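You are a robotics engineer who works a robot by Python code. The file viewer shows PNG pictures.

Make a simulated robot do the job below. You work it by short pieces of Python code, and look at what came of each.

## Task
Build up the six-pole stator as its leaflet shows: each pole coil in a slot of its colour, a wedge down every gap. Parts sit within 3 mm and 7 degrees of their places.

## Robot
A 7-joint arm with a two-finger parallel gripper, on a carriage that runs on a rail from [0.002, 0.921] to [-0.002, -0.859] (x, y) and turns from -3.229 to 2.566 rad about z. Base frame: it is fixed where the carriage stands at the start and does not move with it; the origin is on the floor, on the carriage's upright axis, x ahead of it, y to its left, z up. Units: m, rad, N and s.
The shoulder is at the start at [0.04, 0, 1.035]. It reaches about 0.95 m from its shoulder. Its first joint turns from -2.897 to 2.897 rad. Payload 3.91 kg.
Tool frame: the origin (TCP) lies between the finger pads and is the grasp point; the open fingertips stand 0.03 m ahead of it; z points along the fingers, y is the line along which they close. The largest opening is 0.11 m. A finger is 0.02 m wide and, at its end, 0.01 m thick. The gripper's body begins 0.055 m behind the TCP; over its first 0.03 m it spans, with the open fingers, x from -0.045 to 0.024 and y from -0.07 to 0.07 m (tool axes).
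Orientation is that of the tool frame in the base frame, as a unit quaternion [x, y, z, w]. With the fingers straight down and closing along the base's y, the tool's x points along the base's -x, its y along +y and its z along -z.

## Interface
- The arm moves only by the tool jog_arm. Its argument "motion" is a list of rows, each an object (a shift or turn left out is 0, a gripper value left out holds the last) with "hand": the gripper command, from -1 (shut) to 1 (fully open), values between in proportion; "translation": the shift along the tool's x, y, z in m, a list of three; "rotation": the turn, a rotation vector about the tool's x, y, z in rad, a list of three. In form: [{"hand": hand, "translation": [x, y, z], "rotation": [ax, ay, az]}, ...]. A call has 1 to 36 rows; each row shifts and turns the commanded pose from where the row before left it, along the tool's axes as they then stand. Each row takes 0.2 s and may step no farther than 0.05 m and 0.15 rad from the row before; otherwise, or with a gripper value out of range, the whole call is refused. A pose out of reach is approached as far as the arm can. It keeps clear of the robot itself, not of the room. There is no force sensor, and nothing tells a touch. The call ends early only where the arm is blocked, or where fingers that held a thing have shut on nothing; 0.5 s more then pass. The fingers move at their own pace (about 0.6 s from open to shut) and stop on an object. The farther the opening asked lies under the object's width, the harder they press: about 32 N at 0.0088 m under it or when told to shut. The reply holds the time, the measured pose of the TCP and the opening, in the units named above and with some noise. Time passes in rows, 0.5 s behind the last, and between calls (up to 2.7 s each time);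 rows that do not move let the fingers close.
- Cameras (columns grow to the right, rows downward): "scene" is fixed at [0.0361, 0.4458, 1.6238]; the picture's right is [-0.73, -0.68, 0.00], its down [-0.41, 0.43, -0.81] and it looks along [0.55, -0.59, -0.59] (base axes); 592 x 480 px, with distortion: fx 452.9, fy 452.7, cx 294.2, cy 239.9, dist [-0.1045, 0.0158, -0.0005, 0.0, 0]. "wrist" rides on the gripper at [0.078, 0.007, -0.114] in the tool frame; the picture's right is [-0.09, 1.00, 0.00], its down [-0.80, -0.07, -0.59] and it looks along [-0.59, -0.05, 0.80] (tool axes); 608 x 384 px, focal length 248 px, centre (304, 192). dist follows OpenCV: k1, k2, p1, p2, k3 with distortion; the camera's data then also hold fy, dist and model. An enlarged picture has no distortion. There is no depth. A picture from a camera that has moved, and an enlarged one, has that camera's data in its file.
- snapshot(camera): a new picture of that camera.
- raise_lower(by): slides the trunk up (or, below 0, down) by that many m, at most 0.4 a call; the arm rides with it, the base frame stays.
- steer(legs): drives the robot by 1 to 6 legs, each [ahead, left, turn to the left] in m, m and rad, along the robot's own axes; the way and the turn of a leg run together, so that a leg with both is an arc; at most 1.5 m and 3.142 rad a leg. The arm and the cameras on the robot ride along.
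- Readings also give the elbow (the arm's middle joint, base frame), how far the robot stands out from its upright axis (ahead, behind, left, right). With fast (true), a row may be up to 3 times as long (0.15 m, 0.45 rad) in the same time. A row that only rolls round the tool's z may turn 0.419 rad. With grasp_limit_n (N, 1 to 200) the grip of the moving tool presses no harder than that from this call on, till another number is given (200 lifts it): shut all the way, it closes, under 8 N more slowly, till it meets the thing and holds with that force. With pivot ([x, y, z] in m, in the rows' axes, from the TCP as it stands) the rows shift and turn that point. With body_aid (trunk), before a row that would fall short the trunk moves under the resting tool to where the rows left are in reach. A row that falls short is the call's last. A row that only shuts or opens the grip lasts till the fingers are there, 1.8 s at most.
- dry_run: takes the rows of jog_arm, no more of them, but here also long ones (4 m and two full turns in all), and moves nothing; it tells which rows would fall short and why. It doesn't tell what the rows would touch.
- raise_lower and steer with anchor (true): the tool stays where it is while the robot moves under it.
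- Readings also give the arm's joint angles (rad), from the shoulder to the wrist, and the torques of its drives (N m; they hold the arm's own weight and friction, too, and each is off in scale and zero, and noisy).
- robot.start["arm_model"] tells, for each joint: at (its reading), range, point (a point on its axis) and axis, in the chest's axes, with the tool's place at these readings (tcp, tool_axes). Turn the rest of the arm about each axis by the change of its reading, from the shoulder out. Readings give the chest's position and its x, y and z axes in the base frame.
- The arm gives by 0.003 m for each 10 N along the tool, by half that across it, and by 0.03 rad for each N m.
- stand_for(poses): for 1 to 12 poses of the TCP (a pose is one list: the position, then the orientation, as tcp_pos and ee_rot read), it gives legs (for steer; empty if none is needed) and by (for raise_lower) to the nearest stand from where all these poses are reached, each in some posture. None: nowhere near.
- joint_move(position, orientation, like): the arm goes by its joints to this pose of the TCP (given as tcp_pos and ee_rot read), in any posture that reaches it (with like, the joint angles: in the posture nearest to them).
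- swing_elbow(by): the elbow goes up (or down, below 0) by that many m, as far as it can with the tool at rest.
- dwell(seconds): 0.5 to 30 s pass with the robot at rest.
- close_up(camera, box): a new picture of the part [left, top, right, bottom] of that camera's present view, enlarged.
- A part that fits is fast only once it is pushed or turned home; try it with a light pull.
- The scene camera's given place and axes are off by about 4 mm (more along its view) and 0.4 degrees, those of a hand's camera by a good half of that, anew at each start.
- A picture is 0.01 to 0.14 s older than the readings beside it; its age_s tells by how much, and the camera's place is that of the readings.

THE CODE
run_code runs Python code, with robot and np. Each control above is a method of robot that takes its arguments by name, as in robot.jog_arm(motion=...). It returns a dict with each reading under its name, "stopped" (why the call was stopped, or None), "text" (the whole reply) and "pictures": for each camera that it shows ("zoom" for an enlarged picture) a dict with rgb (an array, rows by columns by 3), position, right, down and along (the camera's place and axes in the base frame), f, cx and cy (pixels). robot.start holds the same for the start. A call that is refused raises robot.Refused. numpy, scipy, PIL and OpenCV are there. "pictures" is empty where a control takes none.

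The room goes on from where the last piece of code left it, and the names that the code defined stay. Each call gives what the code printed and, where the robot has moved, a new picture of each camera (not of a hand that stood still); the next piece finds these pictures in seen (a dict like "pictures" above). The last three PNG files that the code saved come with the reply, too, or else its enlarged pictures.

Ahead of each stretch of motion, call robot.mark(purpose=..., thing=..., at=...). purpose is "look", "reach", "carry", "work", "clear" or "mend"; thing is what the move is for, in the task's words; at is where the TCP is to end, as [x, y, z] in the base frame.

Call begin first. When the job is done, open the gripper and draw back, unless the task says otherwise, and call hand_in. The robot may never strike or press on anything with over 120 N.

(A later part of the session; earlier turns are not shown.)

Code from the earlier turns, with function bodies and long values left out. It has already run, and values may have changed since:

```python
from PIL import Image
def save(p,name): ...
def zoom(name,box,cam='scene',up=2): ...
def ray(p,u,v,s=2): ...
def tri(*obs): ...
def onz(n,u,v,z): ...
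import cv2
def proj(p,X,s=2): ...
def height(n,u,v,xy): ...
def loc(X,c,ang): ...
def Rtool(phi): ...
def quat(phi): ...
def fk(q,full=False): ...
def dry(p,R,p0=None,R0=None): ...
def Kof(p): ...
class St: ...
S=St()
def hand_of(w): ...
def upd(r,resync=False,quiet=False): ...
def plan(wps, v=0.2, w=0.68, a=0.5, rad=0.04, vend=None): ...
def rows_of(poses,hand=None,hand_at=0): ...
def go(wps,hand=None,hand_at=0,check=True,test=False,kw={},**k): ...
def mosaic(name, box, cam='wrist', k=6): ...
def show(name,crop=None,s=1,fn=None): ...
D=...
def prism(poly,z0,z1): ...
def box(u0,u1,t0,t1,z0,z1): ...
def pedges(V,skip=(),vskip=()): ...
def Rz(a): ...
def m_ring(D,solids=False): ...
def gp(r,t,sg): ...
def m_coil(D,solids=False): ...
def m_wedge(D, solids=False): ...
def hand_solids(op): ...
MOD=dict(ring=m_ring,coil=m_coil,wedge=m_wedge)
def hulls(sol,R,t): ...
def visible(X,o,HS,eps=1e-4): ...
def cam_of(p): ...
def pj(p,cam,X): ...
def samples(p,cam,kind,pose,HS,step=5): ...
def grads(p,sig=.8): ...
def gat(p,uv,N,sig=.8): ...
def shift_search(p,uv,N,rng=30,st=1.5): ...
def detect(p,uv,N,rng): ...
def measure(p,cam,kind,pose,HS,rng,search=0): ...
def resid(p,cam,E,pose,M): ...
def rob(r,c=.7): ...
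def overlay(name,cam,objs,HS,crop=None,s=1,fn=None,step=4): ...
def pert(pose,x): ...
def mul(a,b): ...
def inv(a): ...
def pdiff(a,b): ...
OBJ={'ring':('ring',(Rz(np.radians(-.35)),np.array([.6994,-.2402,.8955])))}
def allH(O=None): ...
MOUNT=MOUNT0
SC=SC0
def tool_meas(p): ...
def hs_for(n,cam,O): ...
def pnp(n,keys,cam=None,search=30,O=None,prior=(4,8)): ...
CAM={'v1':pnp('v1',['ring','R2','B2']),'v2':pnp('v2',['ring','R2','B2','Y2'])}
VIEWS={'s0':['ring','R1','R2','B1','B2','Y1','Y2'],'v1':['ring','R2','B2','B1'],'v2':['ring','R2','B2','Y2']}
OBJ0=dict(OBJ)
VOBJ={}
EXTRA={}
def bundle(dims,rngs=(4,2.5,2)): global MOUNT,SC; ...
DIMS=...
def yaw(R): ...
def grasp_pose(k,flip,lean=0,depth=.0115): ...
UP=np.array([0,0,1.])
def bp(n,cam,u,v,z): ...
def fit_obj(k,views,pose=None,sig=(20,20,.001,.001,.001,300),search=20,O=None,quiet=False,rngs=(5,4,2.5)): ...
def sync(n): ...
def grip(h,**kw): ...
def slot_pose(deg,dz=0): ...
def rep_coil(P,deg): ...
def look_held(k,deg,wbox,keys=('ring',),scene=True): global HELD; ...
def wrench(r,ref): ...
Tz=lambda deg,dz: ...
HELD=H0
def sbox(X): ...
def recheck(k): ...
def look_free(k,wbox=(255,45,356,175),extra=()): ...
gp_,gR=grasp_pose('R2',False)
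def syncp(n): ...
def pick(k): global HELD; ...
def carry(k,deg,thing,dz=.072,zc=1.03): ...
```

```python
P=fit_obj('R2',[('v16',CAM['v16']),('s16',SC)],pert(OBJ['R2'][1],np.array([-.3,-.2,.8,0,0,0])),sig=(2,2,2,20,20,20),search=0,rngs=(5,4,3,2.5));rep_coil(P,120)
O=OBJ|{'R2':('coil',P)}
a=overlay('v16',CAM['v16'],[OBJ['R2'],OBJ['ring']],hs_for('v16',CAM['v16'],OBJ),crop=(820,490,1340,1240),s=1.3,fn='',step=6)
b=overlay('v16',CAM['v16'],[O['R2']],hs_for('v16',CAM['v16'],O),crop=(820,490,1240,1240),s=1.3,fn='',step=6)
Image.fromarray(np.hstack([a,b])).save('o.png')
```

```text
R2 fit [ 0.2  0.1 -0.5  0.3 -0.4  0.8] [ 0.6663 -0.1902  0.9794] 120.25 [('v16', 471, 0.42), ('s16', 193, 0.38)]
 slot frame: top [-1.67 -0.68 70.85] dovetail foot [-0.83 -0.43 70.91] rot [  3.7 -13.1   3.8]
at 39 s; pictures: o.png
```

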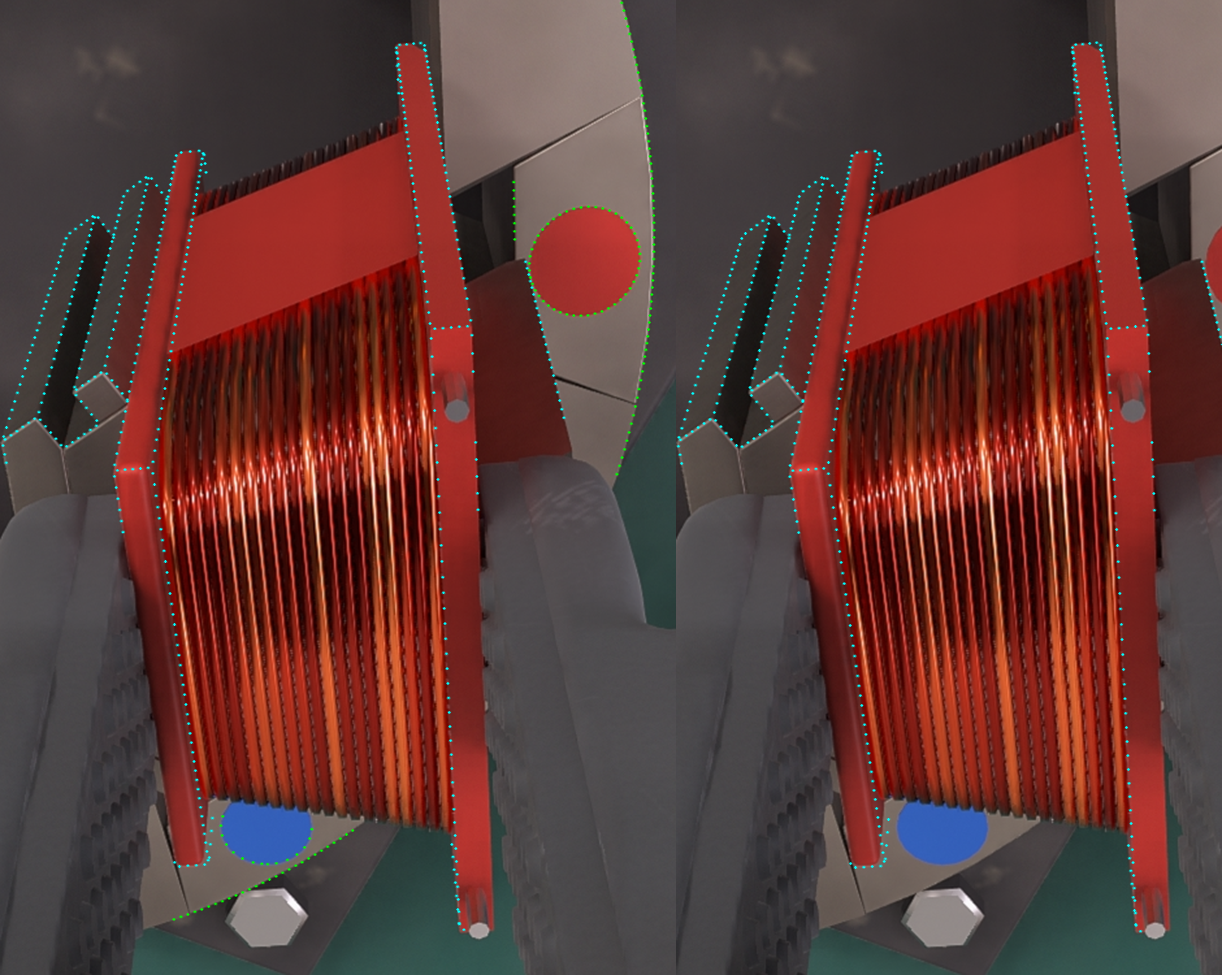

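```python
_mc=m_coil;D['ts']=2.4
def m_coil2(D,solids=False):
    E=_mc(D,solids)
    if solids: return E
    E[12:24]=np.array(pedges(box(-D['Us'],-D['Us']+D['ts'],-D['Ws'],D['Ws'],-D['H'],0)))/1000;return E
MOD['coil']=m_coil2;DIMS.append('ts')
VIEWS['v16']=['ring'];VOBJ['v16']={'R1':OBJ['R1'],'R2':OBJ['R2']}
bundle(DIMS,(3,2))
for k in('ring','B1','B2','Y1','Y2'):OBJ[k]=OBJ0[k]
OBJ.update(VOBJ['v16']);rep_coil(OBJ['R1'][1],-60);rep_coil(OBJ['R2'][1],120)
fit_obj('R2',[('s16',SC)],sig=(2,2,2,.1,.1,.1),search=6)
sync('v16');HELD=mul(inv((S.cR,S.cp)),OBJ['R2'][1])
go([Tz(120,.066),Tz(120,.053)],v=.03,a=.08,rad=.003)
look_held('R2',120,[110,0,370,212]);show(S.s,s=.1)
```

```text
('s0', 'ring') 513 0.14; ('s0', 'R1') 447 0.27; ('s0', 'R2') 357 0.26; ('s0', 'B1') 329 0.23; ('s0', 'B2') 447 0.24; ('s0', 'Y1') 341 0.15; ('s0', 'Y2') 397 0.12; ('v1', 'ring') 383 0.09; ('v1', 'R2') 424 0.17; ('v1', 'B2') 304 0.37; ('v1', 'B1') 57 0.18; ('v2', 'ring') 856 0.15; ('v2', 'R2') 327 0.24; ('v2', 'B2') 382 0.26; ('v2', 'Y2') 212 0.14; ('v3', 'R1') 526 0.21; ('v4', 'R1') 643 0.22; ('v5', 'ring') 1036 0.22; ('v5', 'B1') 400 0.17; ('v5', 'R1') 484 0.24; ('v8', 'ring') 1016 0.2; ('v8', 'R1') 470 0.32; ('v16', 'ring') 1128 0.27; ('v16', 'R1') 617 0.24; ('v16', 'R2') 473 0.35; 
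 v1 [-0.2  1.1 -0.2  0.6 -0.8 -3.7]
 v2 [-0.8 -0.8  0.3  0.3 -0.1 -1.2]
 v3 [ 0. -0. -0.  0. -0. -0.]
 v4 [-0. -0. -0. -0.  0.  0.]
 v5 [ 0.5 -0.  -0.2 -0.6  0.9  2.1]
 v8 [ 0.2 -0.1  0.4 -0.8  0.3 -0.1]
 v16 [ 0.4 -0.2 -0.4  0.1  0.3  2.1]
 tips [-0.2 -1.2  1.5  0.2  0.9 -0.5 -2.1 -0.4 -0.8 -0.7 -0.2  3.2  0.7 -1.3] [-1.1 -0.3  0.4  0.1]
scene [-2.7 -0.   3.3 -6.6  4.   2. ] mount [-0.7 -1.6  0.3  2.4  4.2  0.5]
{'Ro': 94.01, 'A': 69.97, 'Ub': 78.42, 'Wm': 7.25, 'Rd': 86.19, 'rd': 6.26, 'zd': 0.26, 'H': 77.93, 'Wf': 27.05, 'tf': 2.9, 'Us': 26.63, 'Ws': 18.24, 'zc': 14.09, 'Ud': 8.38, 'Wn': 6.92, 'Wd': 10.55, 'Uf': 37.43, 'g': 3.19, 'r2': 39.45, 'r3': 43.15, 'r4': 46.27, 'gd': 6.53, 'pd': 0.99, 'pz': 30.03, 'ts': 2.43}
ring [ 0.6995 -0.2493  0.8945] 0.01
R1 [0.7783 0.2333 0.8985] 2.93
R2 [0.5864 0.0422 0.8985] 173.07
B2 [ 0.6032 -0.0481  0.8985] -29.93
B1 [ 0.7259 -0.0683  0.8985] -74.5
Y1 [0.8352 0.0165 0.8985] 74.16
Y2 [0.7157 0.0344 0.8985] -160.87
 slot frame: top [-0.04 -0.08  0.19] dovetail foot [ 0.03 -0.05  0.2 ] rot [ 0.6 -1.  -3. ]
 slot frame: top [-1.75 -0.73 70.8 ] dovetail foot [-0.86 -0.63 70.86] rot [  1.4 -14.    1.6]
R2 fit [-0.2 -0.2  1.2 -0.   0.   0. ] [ 0.666  -0.1903  0.9806] 120.1 [('s16', 195, 0.29)]
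t 40.9 stop None p [ 0.6694 -0.2015  0.9798] err mm [-1.  -0.8  0.3] rot mrad [-0.8 -2.2 -1.5] open 0.0262 
  q [0.141, 0.857, 0.058, 1.307, -0.065, 0.97, -0.588] tau [-0.53, -26.57, 1.57, -8.94, 0.09, 0.07, -0.18] chest [-0.001, -0.135, 1.1321]
v17 pnp [-0.7  0.4  0.3 -0.7 -1.1  0.5] {'ring': (1244, 0.29)}
 tool vs cmd [-0.9  0.1  0.9 -2.1 -3.2  0.4]
R2 fit [ 0.  -0.  -0.  -0.1  0.6  0.7] [ 0.6638 -0.1889  0.9625] 120.07 [('v17', 471, 0.43)]
 slot frame: top [ 0.49  0.66 53.85] dovetail foot [ 0.28  0.59 53.84] rot [-1.2  3.2  1.1]
R2 fit [-0.4  0.1  0.3 -0.   0.   0. ] [ 0.6634 -0.1888  0.9628] 120.07 [('s17', 153, 0.23)]
at 41 s; pictures: scene, wrist, s17.png
```

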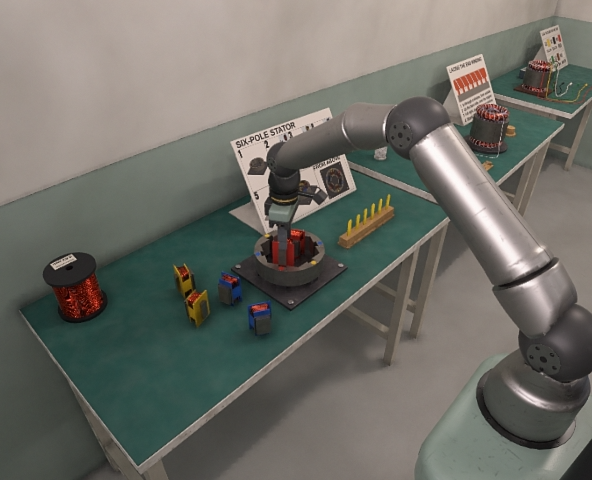

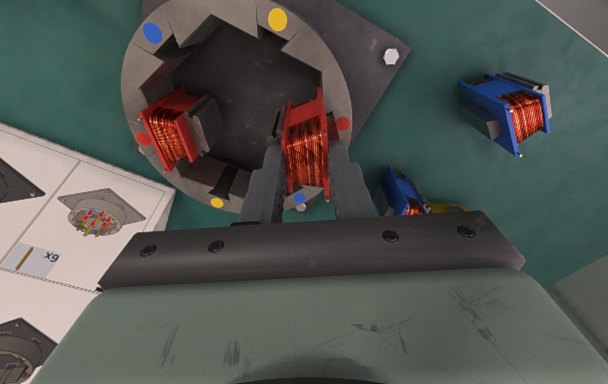

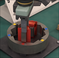

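```python
def blend(n,g=.6):
    e=pdiff(mul(CAM[n],inv(MOUNT)),(S.cR,S.cp));e[[0,1,3,4,5]]*=g;S.cR,S.cp=pert((S.cR,S.cp),e)
def insert(k,deg,thing):
    ref=S.r;blend(S.v);robot.mark(purpose='carry',thing=thing,at=Tz(deg,0)[0].tolist())
    r=go([Tz(deg,.0515),Tz(deg,.042)],v=.025,a=.08,rad=.001);F=wrench(r,ref);print('F on tool',F)
    if abs(F[2])<6:
        robot.mark(purpose='work',thing=thing,at=Tz(deg,0)[0].tolist())
        r=go([Tz(deg,-.003)],v=.045,a=.08);print('F on tool',wrench(r,ref))
insert('R2',120,'red pole coil');look_held('R2',120,[60,0,370,212]);show(S.s,s=1)
```

```text
t 42.1 stop None p [ 0.6696 -0.2023  0.9673] err mm [-0.8 -1.6 -1.3] rot mrad [ 1.  -1.2 -0.9] open 0.0262 
  q [0.141, 0.874, 0.058, 1.311, -0.063, 0.949, -0.588] tau [-0.35, -26.66, 1.05, -9.03, -0.19, -0.01, -0.11] chest [-0.0008, -0.1351, 1.1321]
F on tool [-0.3  1.1  0.1]
t 43.8 stop None p [ 0.6696 -0.2016  0.925 ] err mm [-0.8 -0.9  1.4] rot mrad [-0.4 -3.6 -0.8] open 0.0262 
  q [0.14, 0.937, 0.054, 1.316, -0.068, 0.88, -0.585] tau [-0.24, -22.77, 1.21, -6.69, 0.14, -0.07, -0.2] chest [-0.0014, -0.135, 1.1322]
F on tool [-0.5  0.2  7.4]
v18 pnp [-0.1  0.6  0.8  1.   1.1  1.1] {'ring': (1093, 0.33)}
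 tool vs cmd [-0.4  0.1  2.9 -0.3 -2.7  0.2]
R2 fit [-0.  -0.   0.1 -0.4  0.2 -0.6] [ 0.6643 -0.1889  0.9086] 119.98 [('v18', 456, 0.38)]
 slot frame: top [ 0.27  0.27 -0.01] dovetail foot [ 0.16  0.15 -0.01] rot [-1.8  1.8 -0.4]
R2 fit [-0.3 -0.1  0.   0.   0.   0. ] [ 0.664  -0.189   0.9086] 119.98 [('s18', 65, 0.32)]
at 44 s; pictures: scene, wrist, s18.png
```

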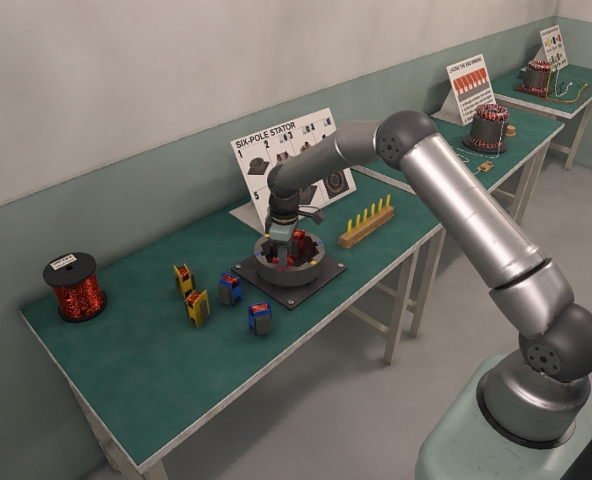

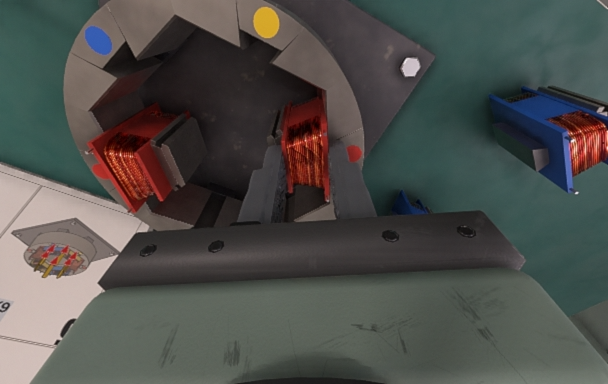

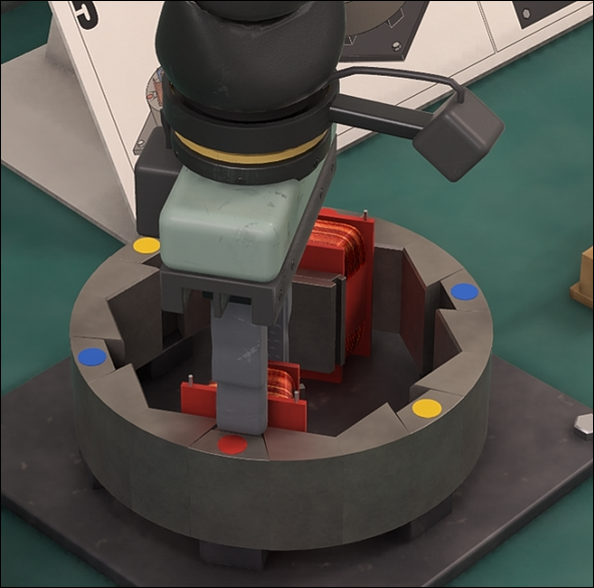

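```python
def sbp(u,v,z):
    xy=cv2.undistortPoints(np.array([[[u,v]]],float),np.array([[452.9,0,294.2],[0,452.7,239.9],[0,0,1]]),np.array([-.1045,.0158,-.0005,0,0]))[0,0];d=SC[0]@np.r_[xy,1];return SC[1]+d*(z-SC[1][2])/d[2]
print('leaflet foot',sbp(264,236,.8206),sbp(357,190,.8206),'spool',sbp(83,306,.8206))
recheck('Y1');show(S.s,s=.1)
for ln in(22,25,28):
    gp_,gR=grasp_pose('Y1',False,np.radians(-ln),.0085);Hn=mul(inv((gR,gp_)),OBJ['Y1'][1]);T=mul(slot_pose(0),inv(Hn));sh=np.array(S.r['chest position'])+[.04,0,0]
    print(ln,gp_,[np.linalg.norm(p+UP*h-R[:,2]*.205-sh).round(3) for R,p in((gR,gp_),T) for h in(0,.11)])
    go([(S.cp+UP*.055,S.cR),(gp_+UP*.062,gR),(gp_,gR)],rad=.028,test=True)
```

```text
leaflet foot [ 0.8668 -0.3116  0.8206] [ 0.8324 -0.7366  0.8206] spool [0.9786 0.2223 0.8206]
Y1 fit [ 0.1 -0.  -0.  -0.  -0.  -0.2] [0.8354 0.0165 0.8985] 74.14 [('s19', 345, 0.13)]
22 [0.8226 0.0063 0.9179] [np.float64(0.729), np.float64(0.733), np.float64(0.718), np.float64(0.724)]
12 rows; dry: every row is in reach
25 [0.8214 0.0066 0.9172] [np.float64(0.719), np.float64(0.723), np.float64(0.718), np.float64(0.723)]
12 rows; dry: every row is in reach
28 [0.8204 0.0069 0.9165] [np.float64(0.71), np.float64(0.713), np.float64(0.718), np.float64(0.722)]
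12 rows; dry: every row is in reach
at 44 s; pictures: scene, wrist, s19.png
```

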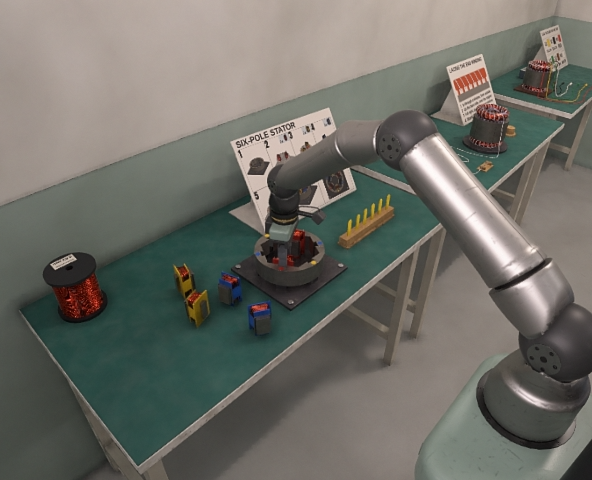

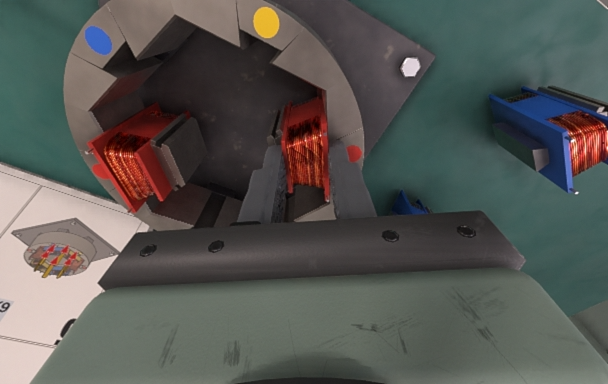

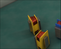

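```python
def release_and_reach(k,deg,thing,k2,thing2):
    robot.mark(purpose='clear',thing=thing,at=(S.cp+UP*.04).tolist())
    grip(hand_of(.040));OBJ[k]=('coil',slot_pose(deg))
    robot.mark(purpose='reach',thing=thing2,at=gp_.tolist())
    go([(S.cp+UP*.057,S.cR),(gp_+UP*.062,gR),(gp_+UP*.03,gR)],hand=hand_of(.046),hand_at=4,rad=.028)
    recheck(k2)
gp_,gR=grasp_pose('Y1',False,np.radians(-24),.0083)
release_and_reach('R2',120,'red pole coil','Y1','yellow pole coil');look_free('Y1',(255,10,356,175));show(S.s,s=1)
```

```text
t 44.4 stop None p [ 0.6692 -0.2012  0.9246] err mm [-1.2 -0.5  1. ] rot mrad [0.5 0.8 1.1] open 0.0405 
  q [0.14, 0.939, 0.056, 1.316, -0.066, 0.88, -0.585] tau [0.01, -21.35, 1.04, -6.1, 0.06, -0.11, -0.18] chest [-0.0002, -0.1367, 1.1336]
t 47.1 stop None p [0.8213 0.0041 0.948 ] err mm [-0.5 -2.4  0.4] rot mrad [-2.3 -4.1 -4.7] open 0.0463 
  q [-0.305, 1.234, -0.248, 0.71, 0.021, 0.84, 0.541] tau [-0.51, -27.86, -1.59, -7.6, -0.27, -0.5, -0.13] chest [-0.0001, -0.1366, 1.1335]
Y1 fit [ 0.  -0.  -0.  -0.  -0.  -0.5] [0.8354 0.0165 0.8985] 74.12 [('s20', 339, 0.13)]
v21 pnp [-0.1  1.2 -0.3  0.8  0.1 -0.2] {'Y1': (712, 0.31)}
 tool vs cmd [ 0.2 -0.9  0.2 -1.7 -3.6 -5.1]
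at 47 s; pictures: scene, wrist, s20.png
```

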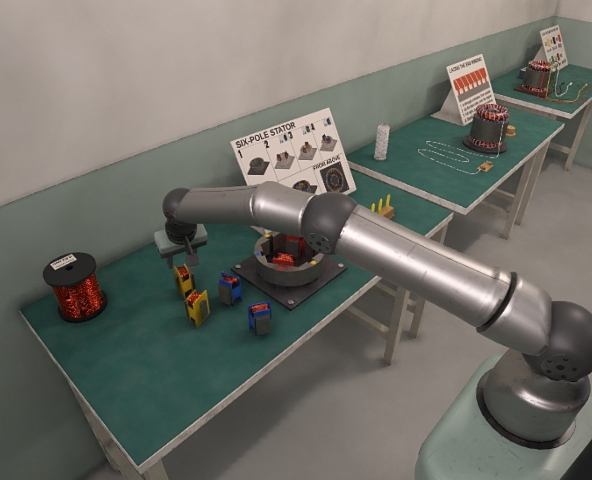

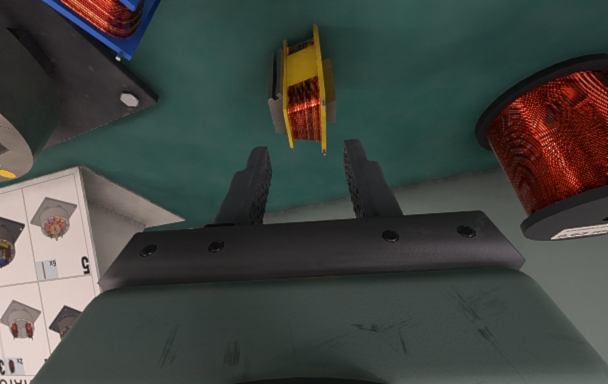

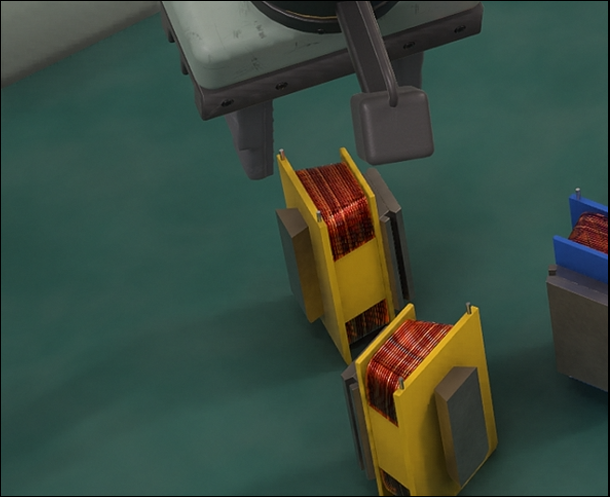

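```python
def pick(k,wb=(255,70,356,200)):
    global HELD
    go([(gp_,gR)],v=.08,a=.2);look_free(k,wb)
    e=pdiff(mul(CAM[S.v],inv(MOUNT)),(gR,gp_));assert np.abs(e[:3]).max()<2.2,e
    r=grip(-1);assert .0245<r['opening']<.028
    HELD=mul(inv(mul(CAM[S.v],inv(MOUNT))),OBJ[k][1]);Hn=mul(inv((gR,gp_)),OBJ[k][1]);HELD=(Hn[0],np.array([HELD[1][0],Hn[1][1],HELD[1][2]]))
syncp(S.v);pick('Y1',(255,45,356,200));carry('Y1',0,'yellow pole coil')
look_held('Y1',0,[130,0,390,212]);show(S.s,s=1)
```

```text
t 48.1 stop None p [0.8207 0.0061 0.9171] err mm [-1.1 -0.4 -0.5] rot mrad [-2.3 -4.1 -4.7] open 0.0463 
  q [-0.307, 1.281, -0.246, 0.702, 0.021, 0.805, 0.552] tau [0.2, -27.96, -1.72, -7.84, -0.24, -0.48, -0.13] chest [0.0001, -0.1367, 1.1335]
v22 pnp [-0.2  0.6  0.8  0.6 -0.   0.8] {'Y1': (688, 0.28)}
 tool vs cmd [ 0.   0.6  0.5 -2.1 -3.5 -3.6]
t 48.7 stop None p [0.8206 0.006  0.9172] err mm [-1.2 -0.5 -0.4] rot mrad [-2.3 -4.1 -4.7] open 0.0264 
  q [-0.305, 1.279, -0.246, 0.702, 0.021, 0.805, 0.55] tau [-0.25, -27.4, -1.5, -7.97, -0.22, -0.65, -0.09] chest [0.0, -0.1367, 1.1335]
t 52.4 stop None p [ 0.7553 -0.2396  0.999 ] err mm [-0.6 -0.6 -1.3] rot mrad [ 4.4 -2.6 -5.9] open 0.0264 
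  q [-0.155, 1.182, -0.562, 0.749, 0.108, 1.243, 1.48] tau [0.14, -30.44, -4.95, -9.23, -1.17, -0.21, -0.14] chest [-0.0015, -0.1352, 1.1333]
v23 pnp [-0.4  0.   2.4 -1.2 -1.   0.3] {'ring': (721, 0.17)}
 tool vs cmd [-1.3  0.   1.4  3.5 -3.9 -6.5]
Y1 fit [-0.  -0.2  0.1  4.8 -1.   2.4] [ 0.7679 -0.2495  0.9822] -0.23 [('v23', 560, 0.35)]
 slot frame: top [-1.33 -0.15 73.55] dovetail foot [-1.01  0.36 73.57] rot [ 8.2 -4.9 -4.1]
Y1 fit [ 0.2 -0.  -0.1 -0.  -0.   0. ] [ 0.768  -0.2495  0.9821] -0.23 [('s23', 266, 0.16)]
at 52 s; pictures: scene, wrist, s23.png
```

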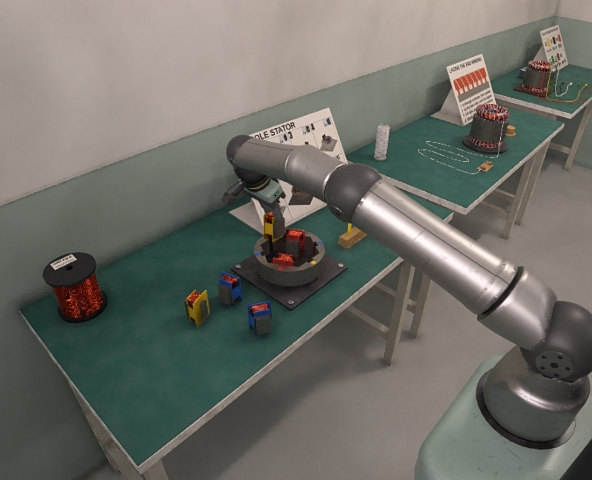

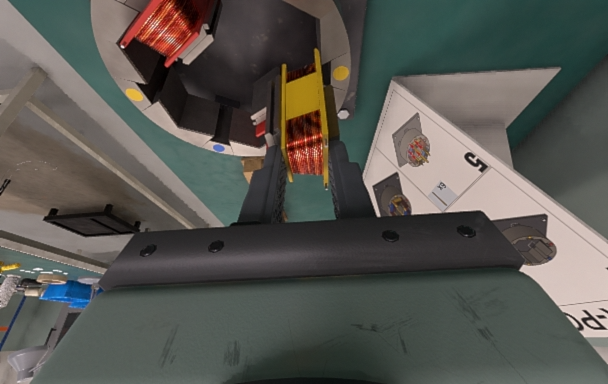

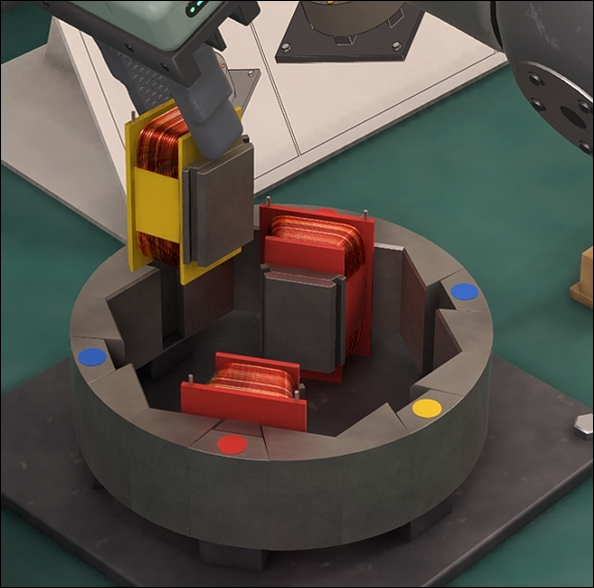

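```python
def foot(k,deg):
    L=mul(inv(slot_pose(deg)),OBJ[k][1]);return (L[0]@[.004,0,-.064]+L[1]-[.004,0,-.064])*1000
def place(k,deg,thing,wb,wb2=None):
    blend(S.v,.75);go([Tz(deg,.066),Tz(deg,.053)],v=.03,a=.08,rad=.003)
    look_held(k,deg,wb);f=foot(k,deg)
    if np.hypot(*f[:2])<1.3 and f[2]<56:
        insert(k,deg,thing);look_held(k,deg,wb2 or wb)
    show(S.s,s=1)
place('Y1',0,'yellow pole coil',[70,0,370,200],[20,0,370,230])
```

```text
t 53.9 stop None p [ 0.7553 -0.2402  0.9775] err mm [-0.7 -1.5 -3.6] rot mrad [-3.6  0.9 -3. ] open 0.0264 
  q [-0.157, 1.22, -0.564, 0.735, 0.103, 1.229, 1.494] tau [0.29, -30.12, -4.33, -8.72, -0.98, -0.03, -0.12] chest [-0.0016, -0.1353, 1.1333]
v24 pnp [-0.3  0.8  1.3 -1.5  1.3  1.1] {'ring': (959, 0.24)}
 tool vs cmd [-0.3 -0.  -1.8 -5.4  2.9 -3.2]
Y1 fit [ 0.  -0.   0.   0.6 -0.   0.4] [ 0.7688 -0.2495  0.9598] -0.15 [('v24', 558, 0.4)]
 slot frame: top [-0.41 -0.19 51.2 ] dovetail foot [-0.6  -0.51 51.19] rot [-4.8  2.9 -2.8]
Y1 fit [ 0.2 -0.   0.1 -0.  -0.   0. ] [ 0.769  -0.2496  0.96  ] -0.15 [('s24', 255, 0.19)]
t 55.0 stop None p [ 0.7556 -0.24    0.9697] err mm [-0.4 -1.4 -0.4] rot mrad [-1.6  0.1  0.4] open 0.0264 
  q [-0.157, 1.227, -0.56, 0.744, 0.105, 1.211, 1.494] tau [-0.78, -29.73, -4.53, -9.02, -0.89, -0.03, -0.06] chest [-0.0015, -0.1353, 1.1333]
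F on tool [-0.1 -0.6 -0.4]
t 56.8 stop None p [ 0.7554 -0.2395  0.9277] err mm [-0.6 -0.9  2.6] rot mrad [-1.9 -2.4  2.4] open 0.0264 
  q [-0.155, 1.285, -0.552, 0.752, 0.11, 1.148, 1.517] tau [-1.32, -25.16, -2.58, -6.77, -0.13, 0.28, -0.18] chest [-0.002, -0.1353, 1.1335]
F on tool [ 1.1 -1.6  6.2]
v25 pnp [-0.1 -0.1  0.2 -1.1  0.6 -0.2] {'ring': (1355, 0.34)}
 tool vs cmd [-0.8 -0.2  2.8 -2.8 -1.7  2.4]
Y1 fit [-0.   0.2  0.3 -0.6 -2.1  0.3] [ 0.7685 -0.2493  0.9087] 0.16 [('v25', 433, 0.43)]
 slot frame: top [-0.7   0.07  0.12] dovetail foot [-0.46 -0.14  0.13] rot [-3.4 -3.8  2.7]
Y1 fit [-0.2  0.1  0.1 -0.   0.  -0. ] [ 0.7683 -0.2491  0.9088] 0.16 [('s25', 176, 0.21)]
at 57 s; pictures: scene, wrist, s25.png
```

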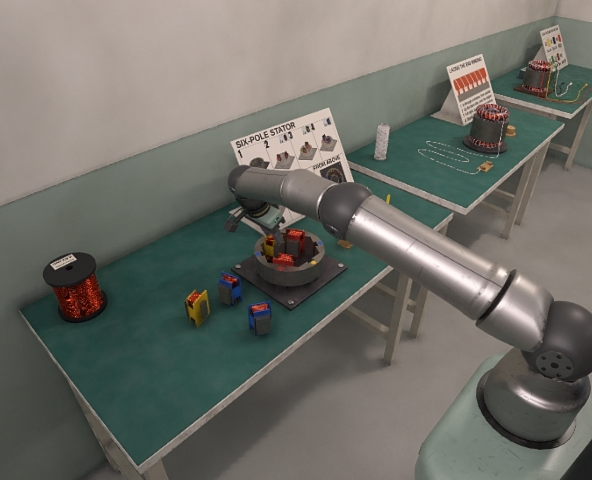

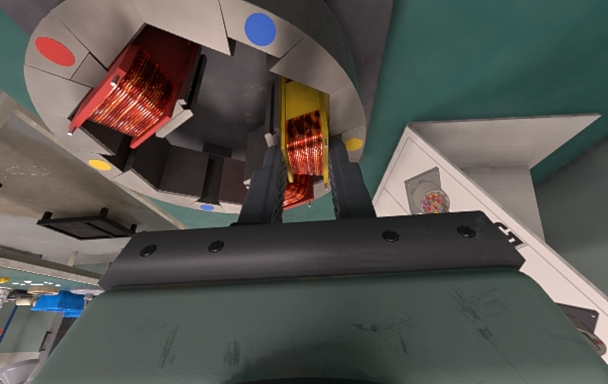

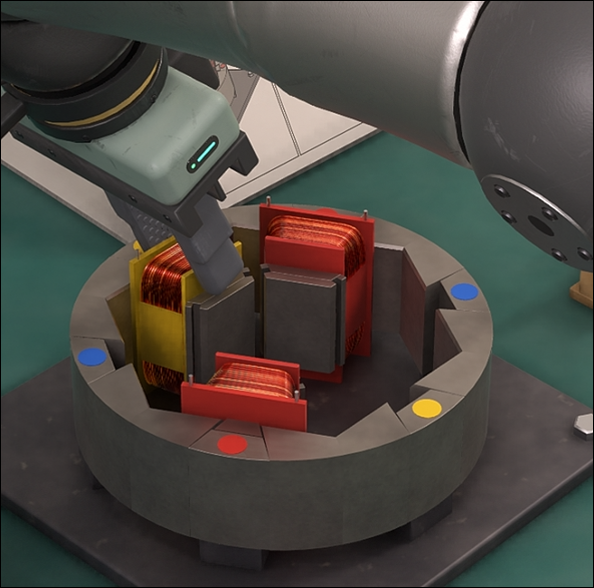

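```python
VIEWS['v24']=['ring'];VOBJ['v24']={'Y1':('coil',mul(mul(CAM['v24'],inv(MOUNT)),HELD)),'R2':OBJ['R2']};EXTRA['v24']={'R1':OBJ['R1']}
recheck('Y2');gp_,gR=grasp_pose('Y2',True)
release_and_reach('Y1',0,'yellow pole coil','Y2','yellow pole coil');look_free('Y2');show(S.s,s=.1)
```

```text
Y2 fit [-0.1  0.  -0.   0.   0.   0.6] [0.7157 0.0344 0.8985] -160.83 [('s26', 403, 0.2)]
t 57.4 stop None p [ 0.7546 -0.2397  0.9253] err mm [-1.4 -1.1  0.2] rot mrad [-1.9 -2.4  2.4] open 0.04 
  q [-0.155, 1.286, -0.55, 0.752, 0.11, 1.148, 1.518] tau [-0.97, -24.46, -3.19, -6.28, -0.3, -0.09, -0.04] chest [0.0, -0.1359, 1.1334]
t 60.1 stop None p [0.726  0.0391 0.9466] err mm [-2.2  0.3 -0.4] rot mrad [-0.7 -4.4  0.9] open 0.0467 
  q [-0.361, 1.161, -0.307, 0.824, 0.302, 1.187, 1.36] tau [0.12, -26.73, -1.59, -7.02, -0.03, -0.08, -0.14] chest [0.0003, -0.1358, 1.133]
Y2 fit [-0.   0.  -0.   0.   0.  -0.5] [0.7156 0.0344 0.8985] -160.86 [('s27', 371, 0.2)]
v28 pnp [-0.9 -0.1  0.2  0.4 -0.2  0.5] {'Y2': (605, 0.25)}
 tool vs cmd [-1.9  0.9 -0.1 -0.9 -3.5  2.6]
at 60 s; pictures: scene, wrist, s27.png
```

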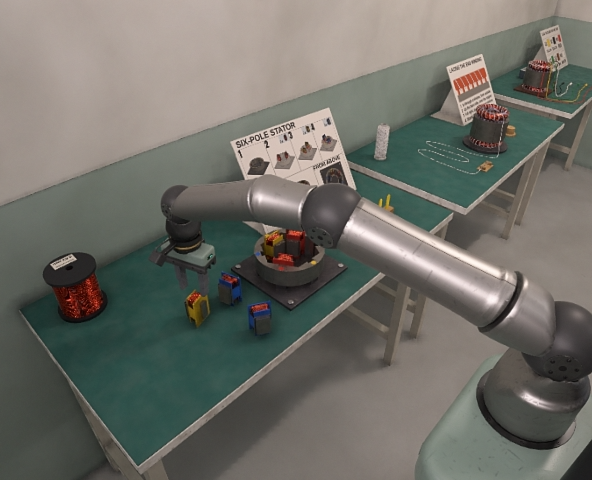

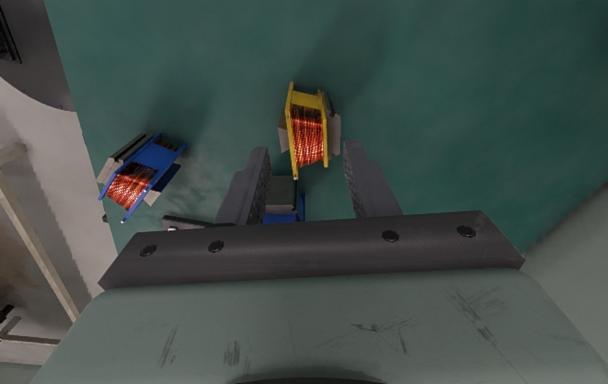

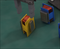

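```python
syncp(S.v);pick('Y2');carry('Y2',180,'yellow pole coil',zc=1.035)
look_held('Y2',180,[250,0,500,212]);show(S.s,s=1)
```

```text
t 61.1 stop None p [0.7294 0.037  0.9175] err mm [ 1.2 -1.8  0.5] rot mrad [-0.7 -4.4  0.9] open 0.0467 
  q [-0.354, 1.21, -0.3, 0.806, 0.307, 1.154, 1.358] tau [-0.36, -27.59, -1.7, -7.11, -0.05, -0.12, -0.17] chest [0.0002, -0.1359, 1.133]
v29 pnp [-0.3  1.   1.1  0.5  0.1 -0.2] {'Y2': (643, 0.25)}
 tool vs cmd [ 0.6  0.2  1.8 -0.7 -3.5  2.5]
t 62.1 stop None p [0.7292 0.0369 0.9177] err mm [ 1.  -1.9  0.7] rot mrad [-0.7 -4.4  0.9] open 0.0263 
  q [-0.354, 1.208, -0.3, 0.81, 0.307, 1.152, 1.358] tau [-0.26, -26.61, -1.75, -7.76, 0.0, -0.09, -0.09] chest [0.0002, -0.1359, 1.133]
t 65.7 stop None p [ 0.6442 -0.2511  0.9995] err mm [ 1.  -1.6 -1.4] rot mrad [ 2.8  0.  -2.1] open 0.0263 
  q [-0.045, 0.82, -0.387, 1.379, 0.333, 1.007, 1.166] tau [-0.38, -26.05, -2.98, -8.86, -0.1, 0.07, -0.09] chest [-0.0001, -0.1345, 1.1327]
v30 pnp [ 0.3  0.3  0.2 -1.   0.9  2.7] {'ring': (968, 0.33)}
 tool vs cmd [ 1.3 -0.6 -0.5 -0.2  1.1  0.8]
Y2 fit [-0.1  0.2  0.5  0.1  6.2 -2.9] [ 0.631  -0.2498  0.9807] 179.89 [('v30', 499, 0.27)]
 slot frame: top [-1.22  0.43 72.04] dovetail foot [-0.76  0.43 72.07] rot [ 0.1 -7.3 -2.1]
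Y2 fit [ 0.5 -0.4  1.5  0.  -0.  -0. ] [ 0.6315 -0.2502  0.9822] 179.89 [('s30', 325, 0.19)]
at 66 s; pictures: scene, wrist, s30.png
```

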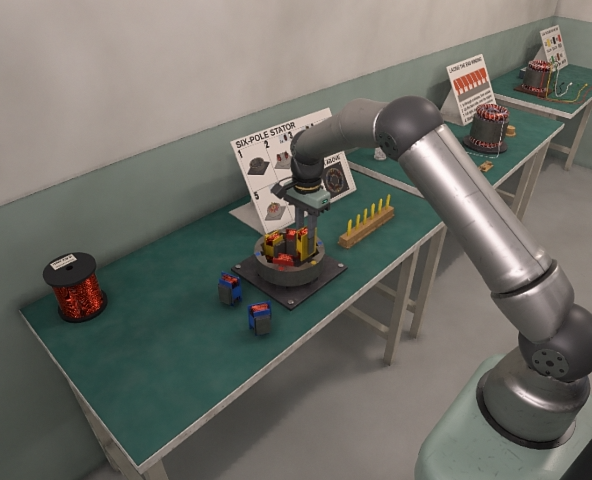

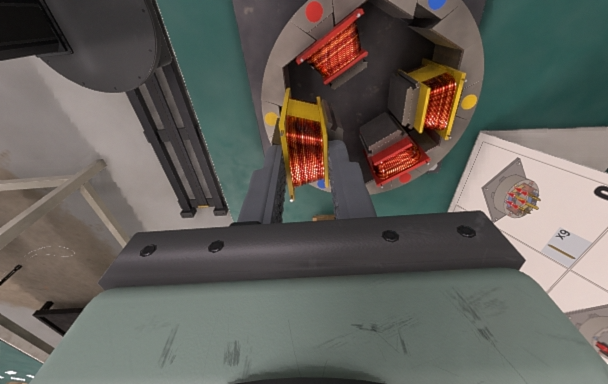

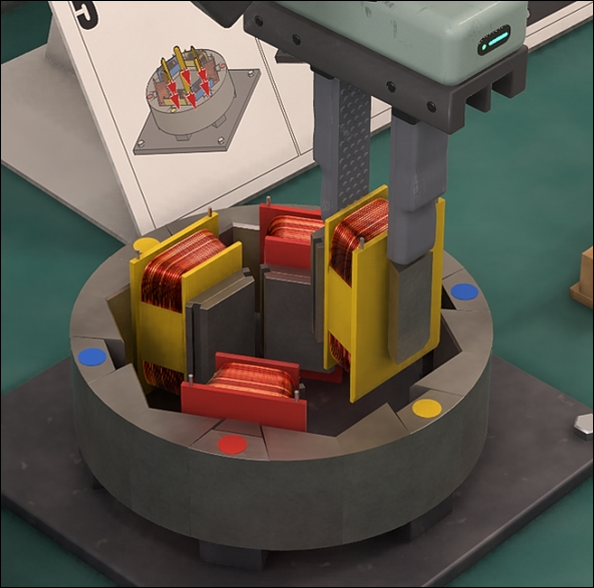

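```python
look_held('Y2',180,[250,0,500,212]);overlay(S.s,SC,OBJ.values(),hs_for(S.s,SC,OBJ),crop=(260,150,500,450),s=2.5);
```

```text
v31 pnp [ 0.3  0.3  0.2 -1.   0.9  2.7] {'ring': (965, 0.33)}
 tool vs cmd [ 1.3 -0.6 -0.5 -0.2  1.1  0.8]
Y2 fit [ 0.   0.   0.  -0.3  0.1  0. ] [ 0.631  -0.2498  0.9807] 179.89 [('v31', 499, 0.28)]
 slot frame: top [-1.23  0.41 72.07] dovetail foot [-0.75  0.43 72.11] rot [ 0.4 -7.4 -2.1]
Y2 fit [ 0.5 -0.4  1.6  0.  -0.  -0. ] [ 0.6315 -0.2502  0.9823] 179.89 [('s31', 325, 0.21)]
at 66 s; pictures: s31.png
```

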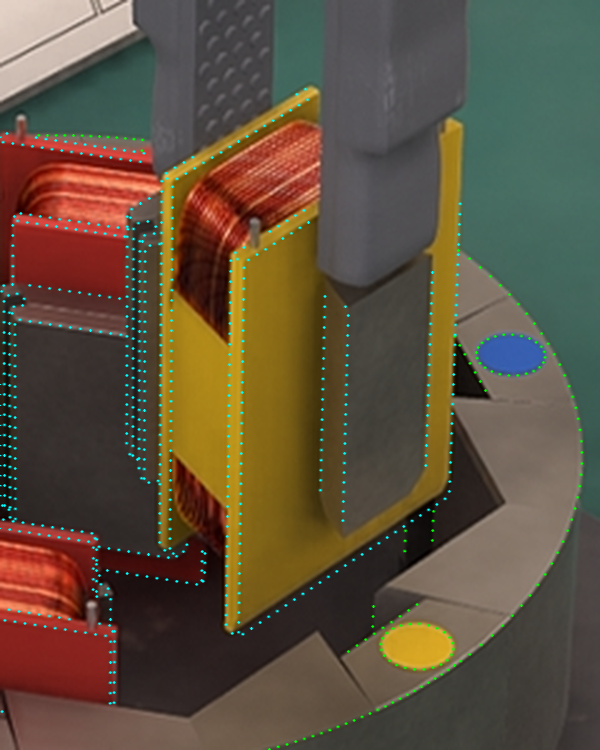

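```python
D['ch']=2.2
def m_coil3(D,solids=False):
    E=m_coil2(D,solids)
    if solids: return E
    c=D['ch']/1000;E[3,:,2]+=c;E[5,0,2]+=c;E[8,0,2]+=c;E[0,1,0]-=.0015;E[6,0,0]-=.0015;return E
MOD['coil']=m_coil3;DIMS.append('ch')
place('Y2',180,'yellow pole coil',[250,0,520,212],[240,0,570,225])
```

```text
t 67.0 stop None p [ 0.6435 -0.2503  0.9811] err mm [ 0.4 -0.7 -0.3] rot mrad [ 2.6  6.3 -5. ] open 0.0263 
  q [-0.04, 0.843, -0.379, 1.391, 0.342, 0.97, 1.157] tau [0.1, -26.28, -3.16, -8.59, 0.04, -0.08, -0.1] chest [-0.0002, -0.1346, 1.1327]
v32 pnp [-0.2  0.2  0.7 -1.9  0.4  2.5] {'ring': (1002, 0.28)}
 tool vs cmd [ 0.5 -0.4  0.5 -0.6  8.  -1.3]
Y2 fit [ 0.   0.   0.1 -0.  -0.1  0.1] [ 0.6302 -0.2498  0.9623] 179.94 [('v32', 473, 0.26)]
 slot frame: top [-0.4   0.43 53.64] dovetail foot [ 0.11  0.46 53.68] rot [ 0.6 -7.9 -1.2]
Y2 fit [ 0.1 -0.1 -0.1  0.  -0.  -0. ] [ 0.6303 -0.2499  0.9621] 179.94 [('s32', 302, 0.21)]
t 68.3 stop None p [ 0.6416 -0.2504  0.9693] err mm [-1.5 -0.8 -1. ] rot mrad [ 1.2 -6.5 -3.5] open 0.0263 
  q [-0.04, 0.852, -0.374, 1.41, 0.351, 0.934, 1.152] tau [-0.02, -25.64, -3.06, -8.95, 0.07, -0.06, -0.14] chest [-0.0002, -0.1346, 1.1327]
F on tool [-0.1 -0.2 -0.2]
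t 70.2 stop None p [ 0.6443 -0.2496  0.9275] err mm [1.2 0.  2.2] rot mrad [-0.2 -5.1 -3.5] open 0.0263 
  q [-0.026, 0.92, -0.353, 1.41, 0.37, 0.867, 1.14] tau [0.08, -21.81, -2.76, -6.27, 0.03, -0.23, -0.14] chest [-0.0006, -0.1345, 1.1328]
F on tool [-0.5  0.5  8.2]
v33 pnp [-0.9 -0.6  0.1 -0.5  0.8  1.8] {'ring': (903, 0.26)}
 tool vs cmd [ 0.3 -0.1  2.8 -2.1 -2.8 -1.7]
Y2 fit [0.  0.  0.2 0.7 0.3 0.1] [ 0.6302 -0.2494  0.9086] 179.92 [('v33', 407, 0.28)]
 slot frame: top [-0.38  0.08 -0.07] dovetail foot [-0.53  0.17 -0.08] rot [ 1.4  2.5 -1.5]
Y2 fit [-0.  -0.  -0.1  0.   0.  -0. ] [ 0.6302 -0.2494  0.9084] 179.92 [('s33', 120, 0.31)]
at 70 s; pictures: scene, wrist, s33.png
```

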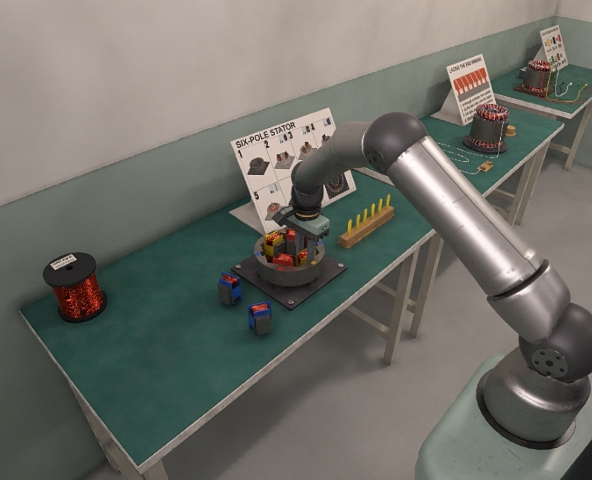

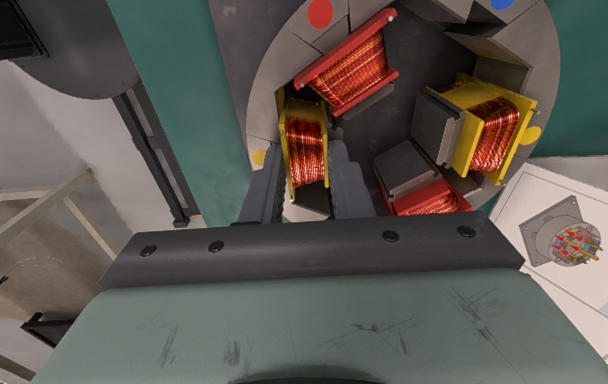

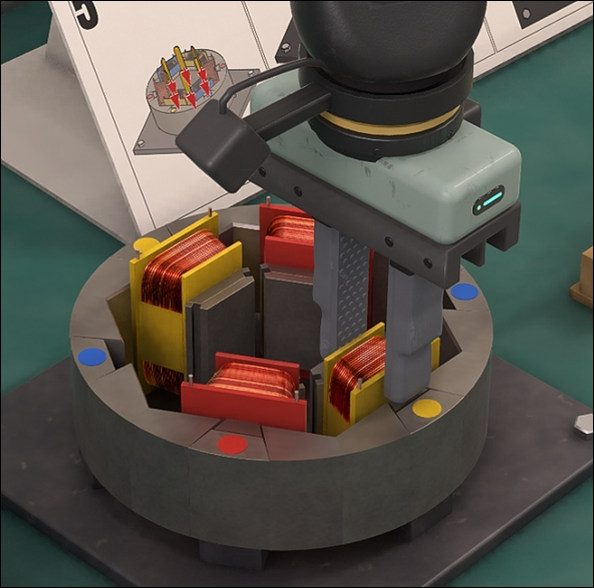

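```python
recheck('B2');gp_,gR=grasp_pose('B2',False)
release_and_reach('Y2',180,'yellow pole coil','B2','blue pole coil');look_free('B2');show(S.s,s=.1)
```

```text
B2 fit [-0.   0.1  0.  -0.  -0.   0.1] [ 0.6031 -0.048   0.8985] -29.92 [('s34', 441, 0.25)]
t 71.0 stop None p [ 0.6426 -0.2502  0.9254] err mm [-0.5 -0.6  0.1] rot mrad [-0.3 -2.3  6.4] open 0.0403 
  q [-0.024, 0.923, -0.351, 1.41, 0.368, 0.864, 1.131] tau [0.05, -23.55, -2.09, -6.18, 0.02, -0.11, -0.19] chest [-0.0006, -0.1345, 1.1326]
t 73.4 stop None p [ 0.5913 -0.0432  0.946 ] err mm [-0.3 -1.8 -1. ] rot mrad [-2.2 -8.2  1.4] open 0.0463 
  q [-0.51, 0.805, -0.496, 1.646, 0.49, 0.812, 1.899] tau [0.33, -20.87, -3.18, -6.08, -0.03, -0.08, -0.14] chest [-0.0004, -0.1345, 1.1328]
B2 fit [-0. -0. -0. -0. -0. -1.] [ 0.6031 -0.048   0.8985] -29.98 [('s35', 385, 0.23)]
v36 pnp [-0.5 -0.6  0.6 -0.2  0.5 -1.5] {'B2': (617, 0.25)}
 tool vs cmd [-0.6 -0.8  0.3 -1.1 -6.3 -0.4]
at 73 s; pictures: scene, wrist, s35.png
```

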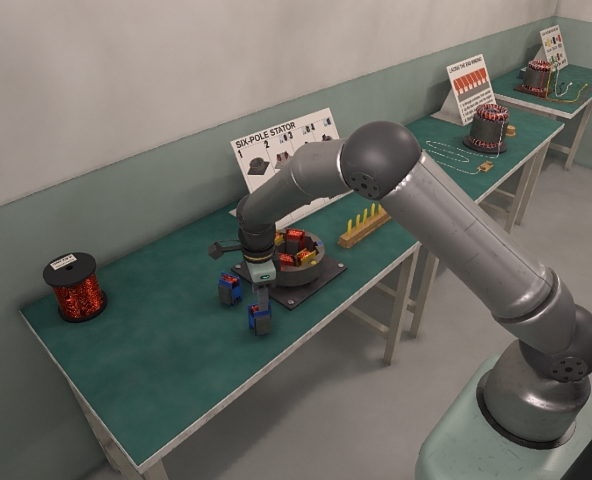

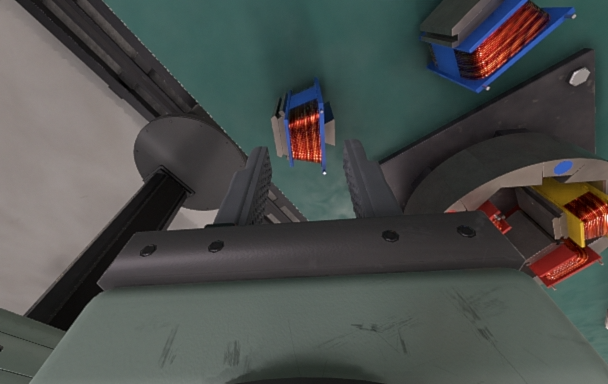

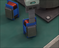

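```python
syncp(S.v);pick('B2');carry('B2',60,'blue pole coil',zc=1.038)
look_held('B2',60,[130,0,390,212]);show(S.s,s=1)
```

```text
t 74.5 stop None p [ 0.5924 -0.0405  0.9156] err mm [ 0.8  0.9 -1.4] rot mrad [-3.2 -6.5  0.4] open 0.0463 
  q [-0.494, 0.853, -0.469, 1.646, 0.515, 0.761, 1.883] tau [0.69, -20.22, -3.15, -5.86, 0.0, -0.13, -0.17] chest [-0.0006, -0.1345, 1.1328]
v37 pnp [-1.6 -0.2  1.2  0.2  0.3 -0.6] {'B2': (647, 0.28)}
 tool vs cmd [-0.4  0.9  0.8 -1.2 -5.2  0.9]
t 75.3 stop None p [ 0.5928 -0.0407  0.9156] err mm [ 1.2  0.7 -1.4] rot mrad [-3.2 -6.5  0.4] open 0.0264 
  q [-0.492, 0.853, -0.469, 1.644, 0.515, 0.761, 1.881] tau [-0.53, -20.68, -3.05, -5.25, -0.06, 0.04, -0.03] chest [-0.0005, -0.1345, 1.1328]
t 79.7 stop None p [ 0.7287 -0.1997  0.9994] err mm [ 1.5  0.5 -0.6] rot mrad [ 0.9 -4.4 -1.5] open 0.0264 
  q [0.016, 1.019, -0.188, 0.937, 0.173, 1.194, 0.349] tau [-0.32, -29.79, -1.5, -9.62, -0.05, -0.05, -0.06] chest [-0.0003, -0.1345, 1.1328]
v38 pnp [-0.4  0.   0.   0.1  0.2  2.5] {'ring': (972, 0.38)}
 tool vs cmd [ 1.5  1.1 -0.2  0.2 -4.2  1. ]
B2 fit [ 0.1 -0.   0.3 -3.3  0.3 -1. ] [ 0.736  -0.1879  0.9807] 60.01 [('v38', 495, 0.35)]
 slot frame: top [ 1.74 -0.96 72.07] dovetail foot [ 1.7  -1.27 72.07] rot [-5.   0.6 -0. ]
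B2 fit [ 0.3 -0.2 -0.1 -0.   0.  -0. ] [ 0.7364 -0.1881  0.9806] 60.01 [('s38', 285, 0.18)]
at 80 s; pictures: scene, wrist, s38.png
```

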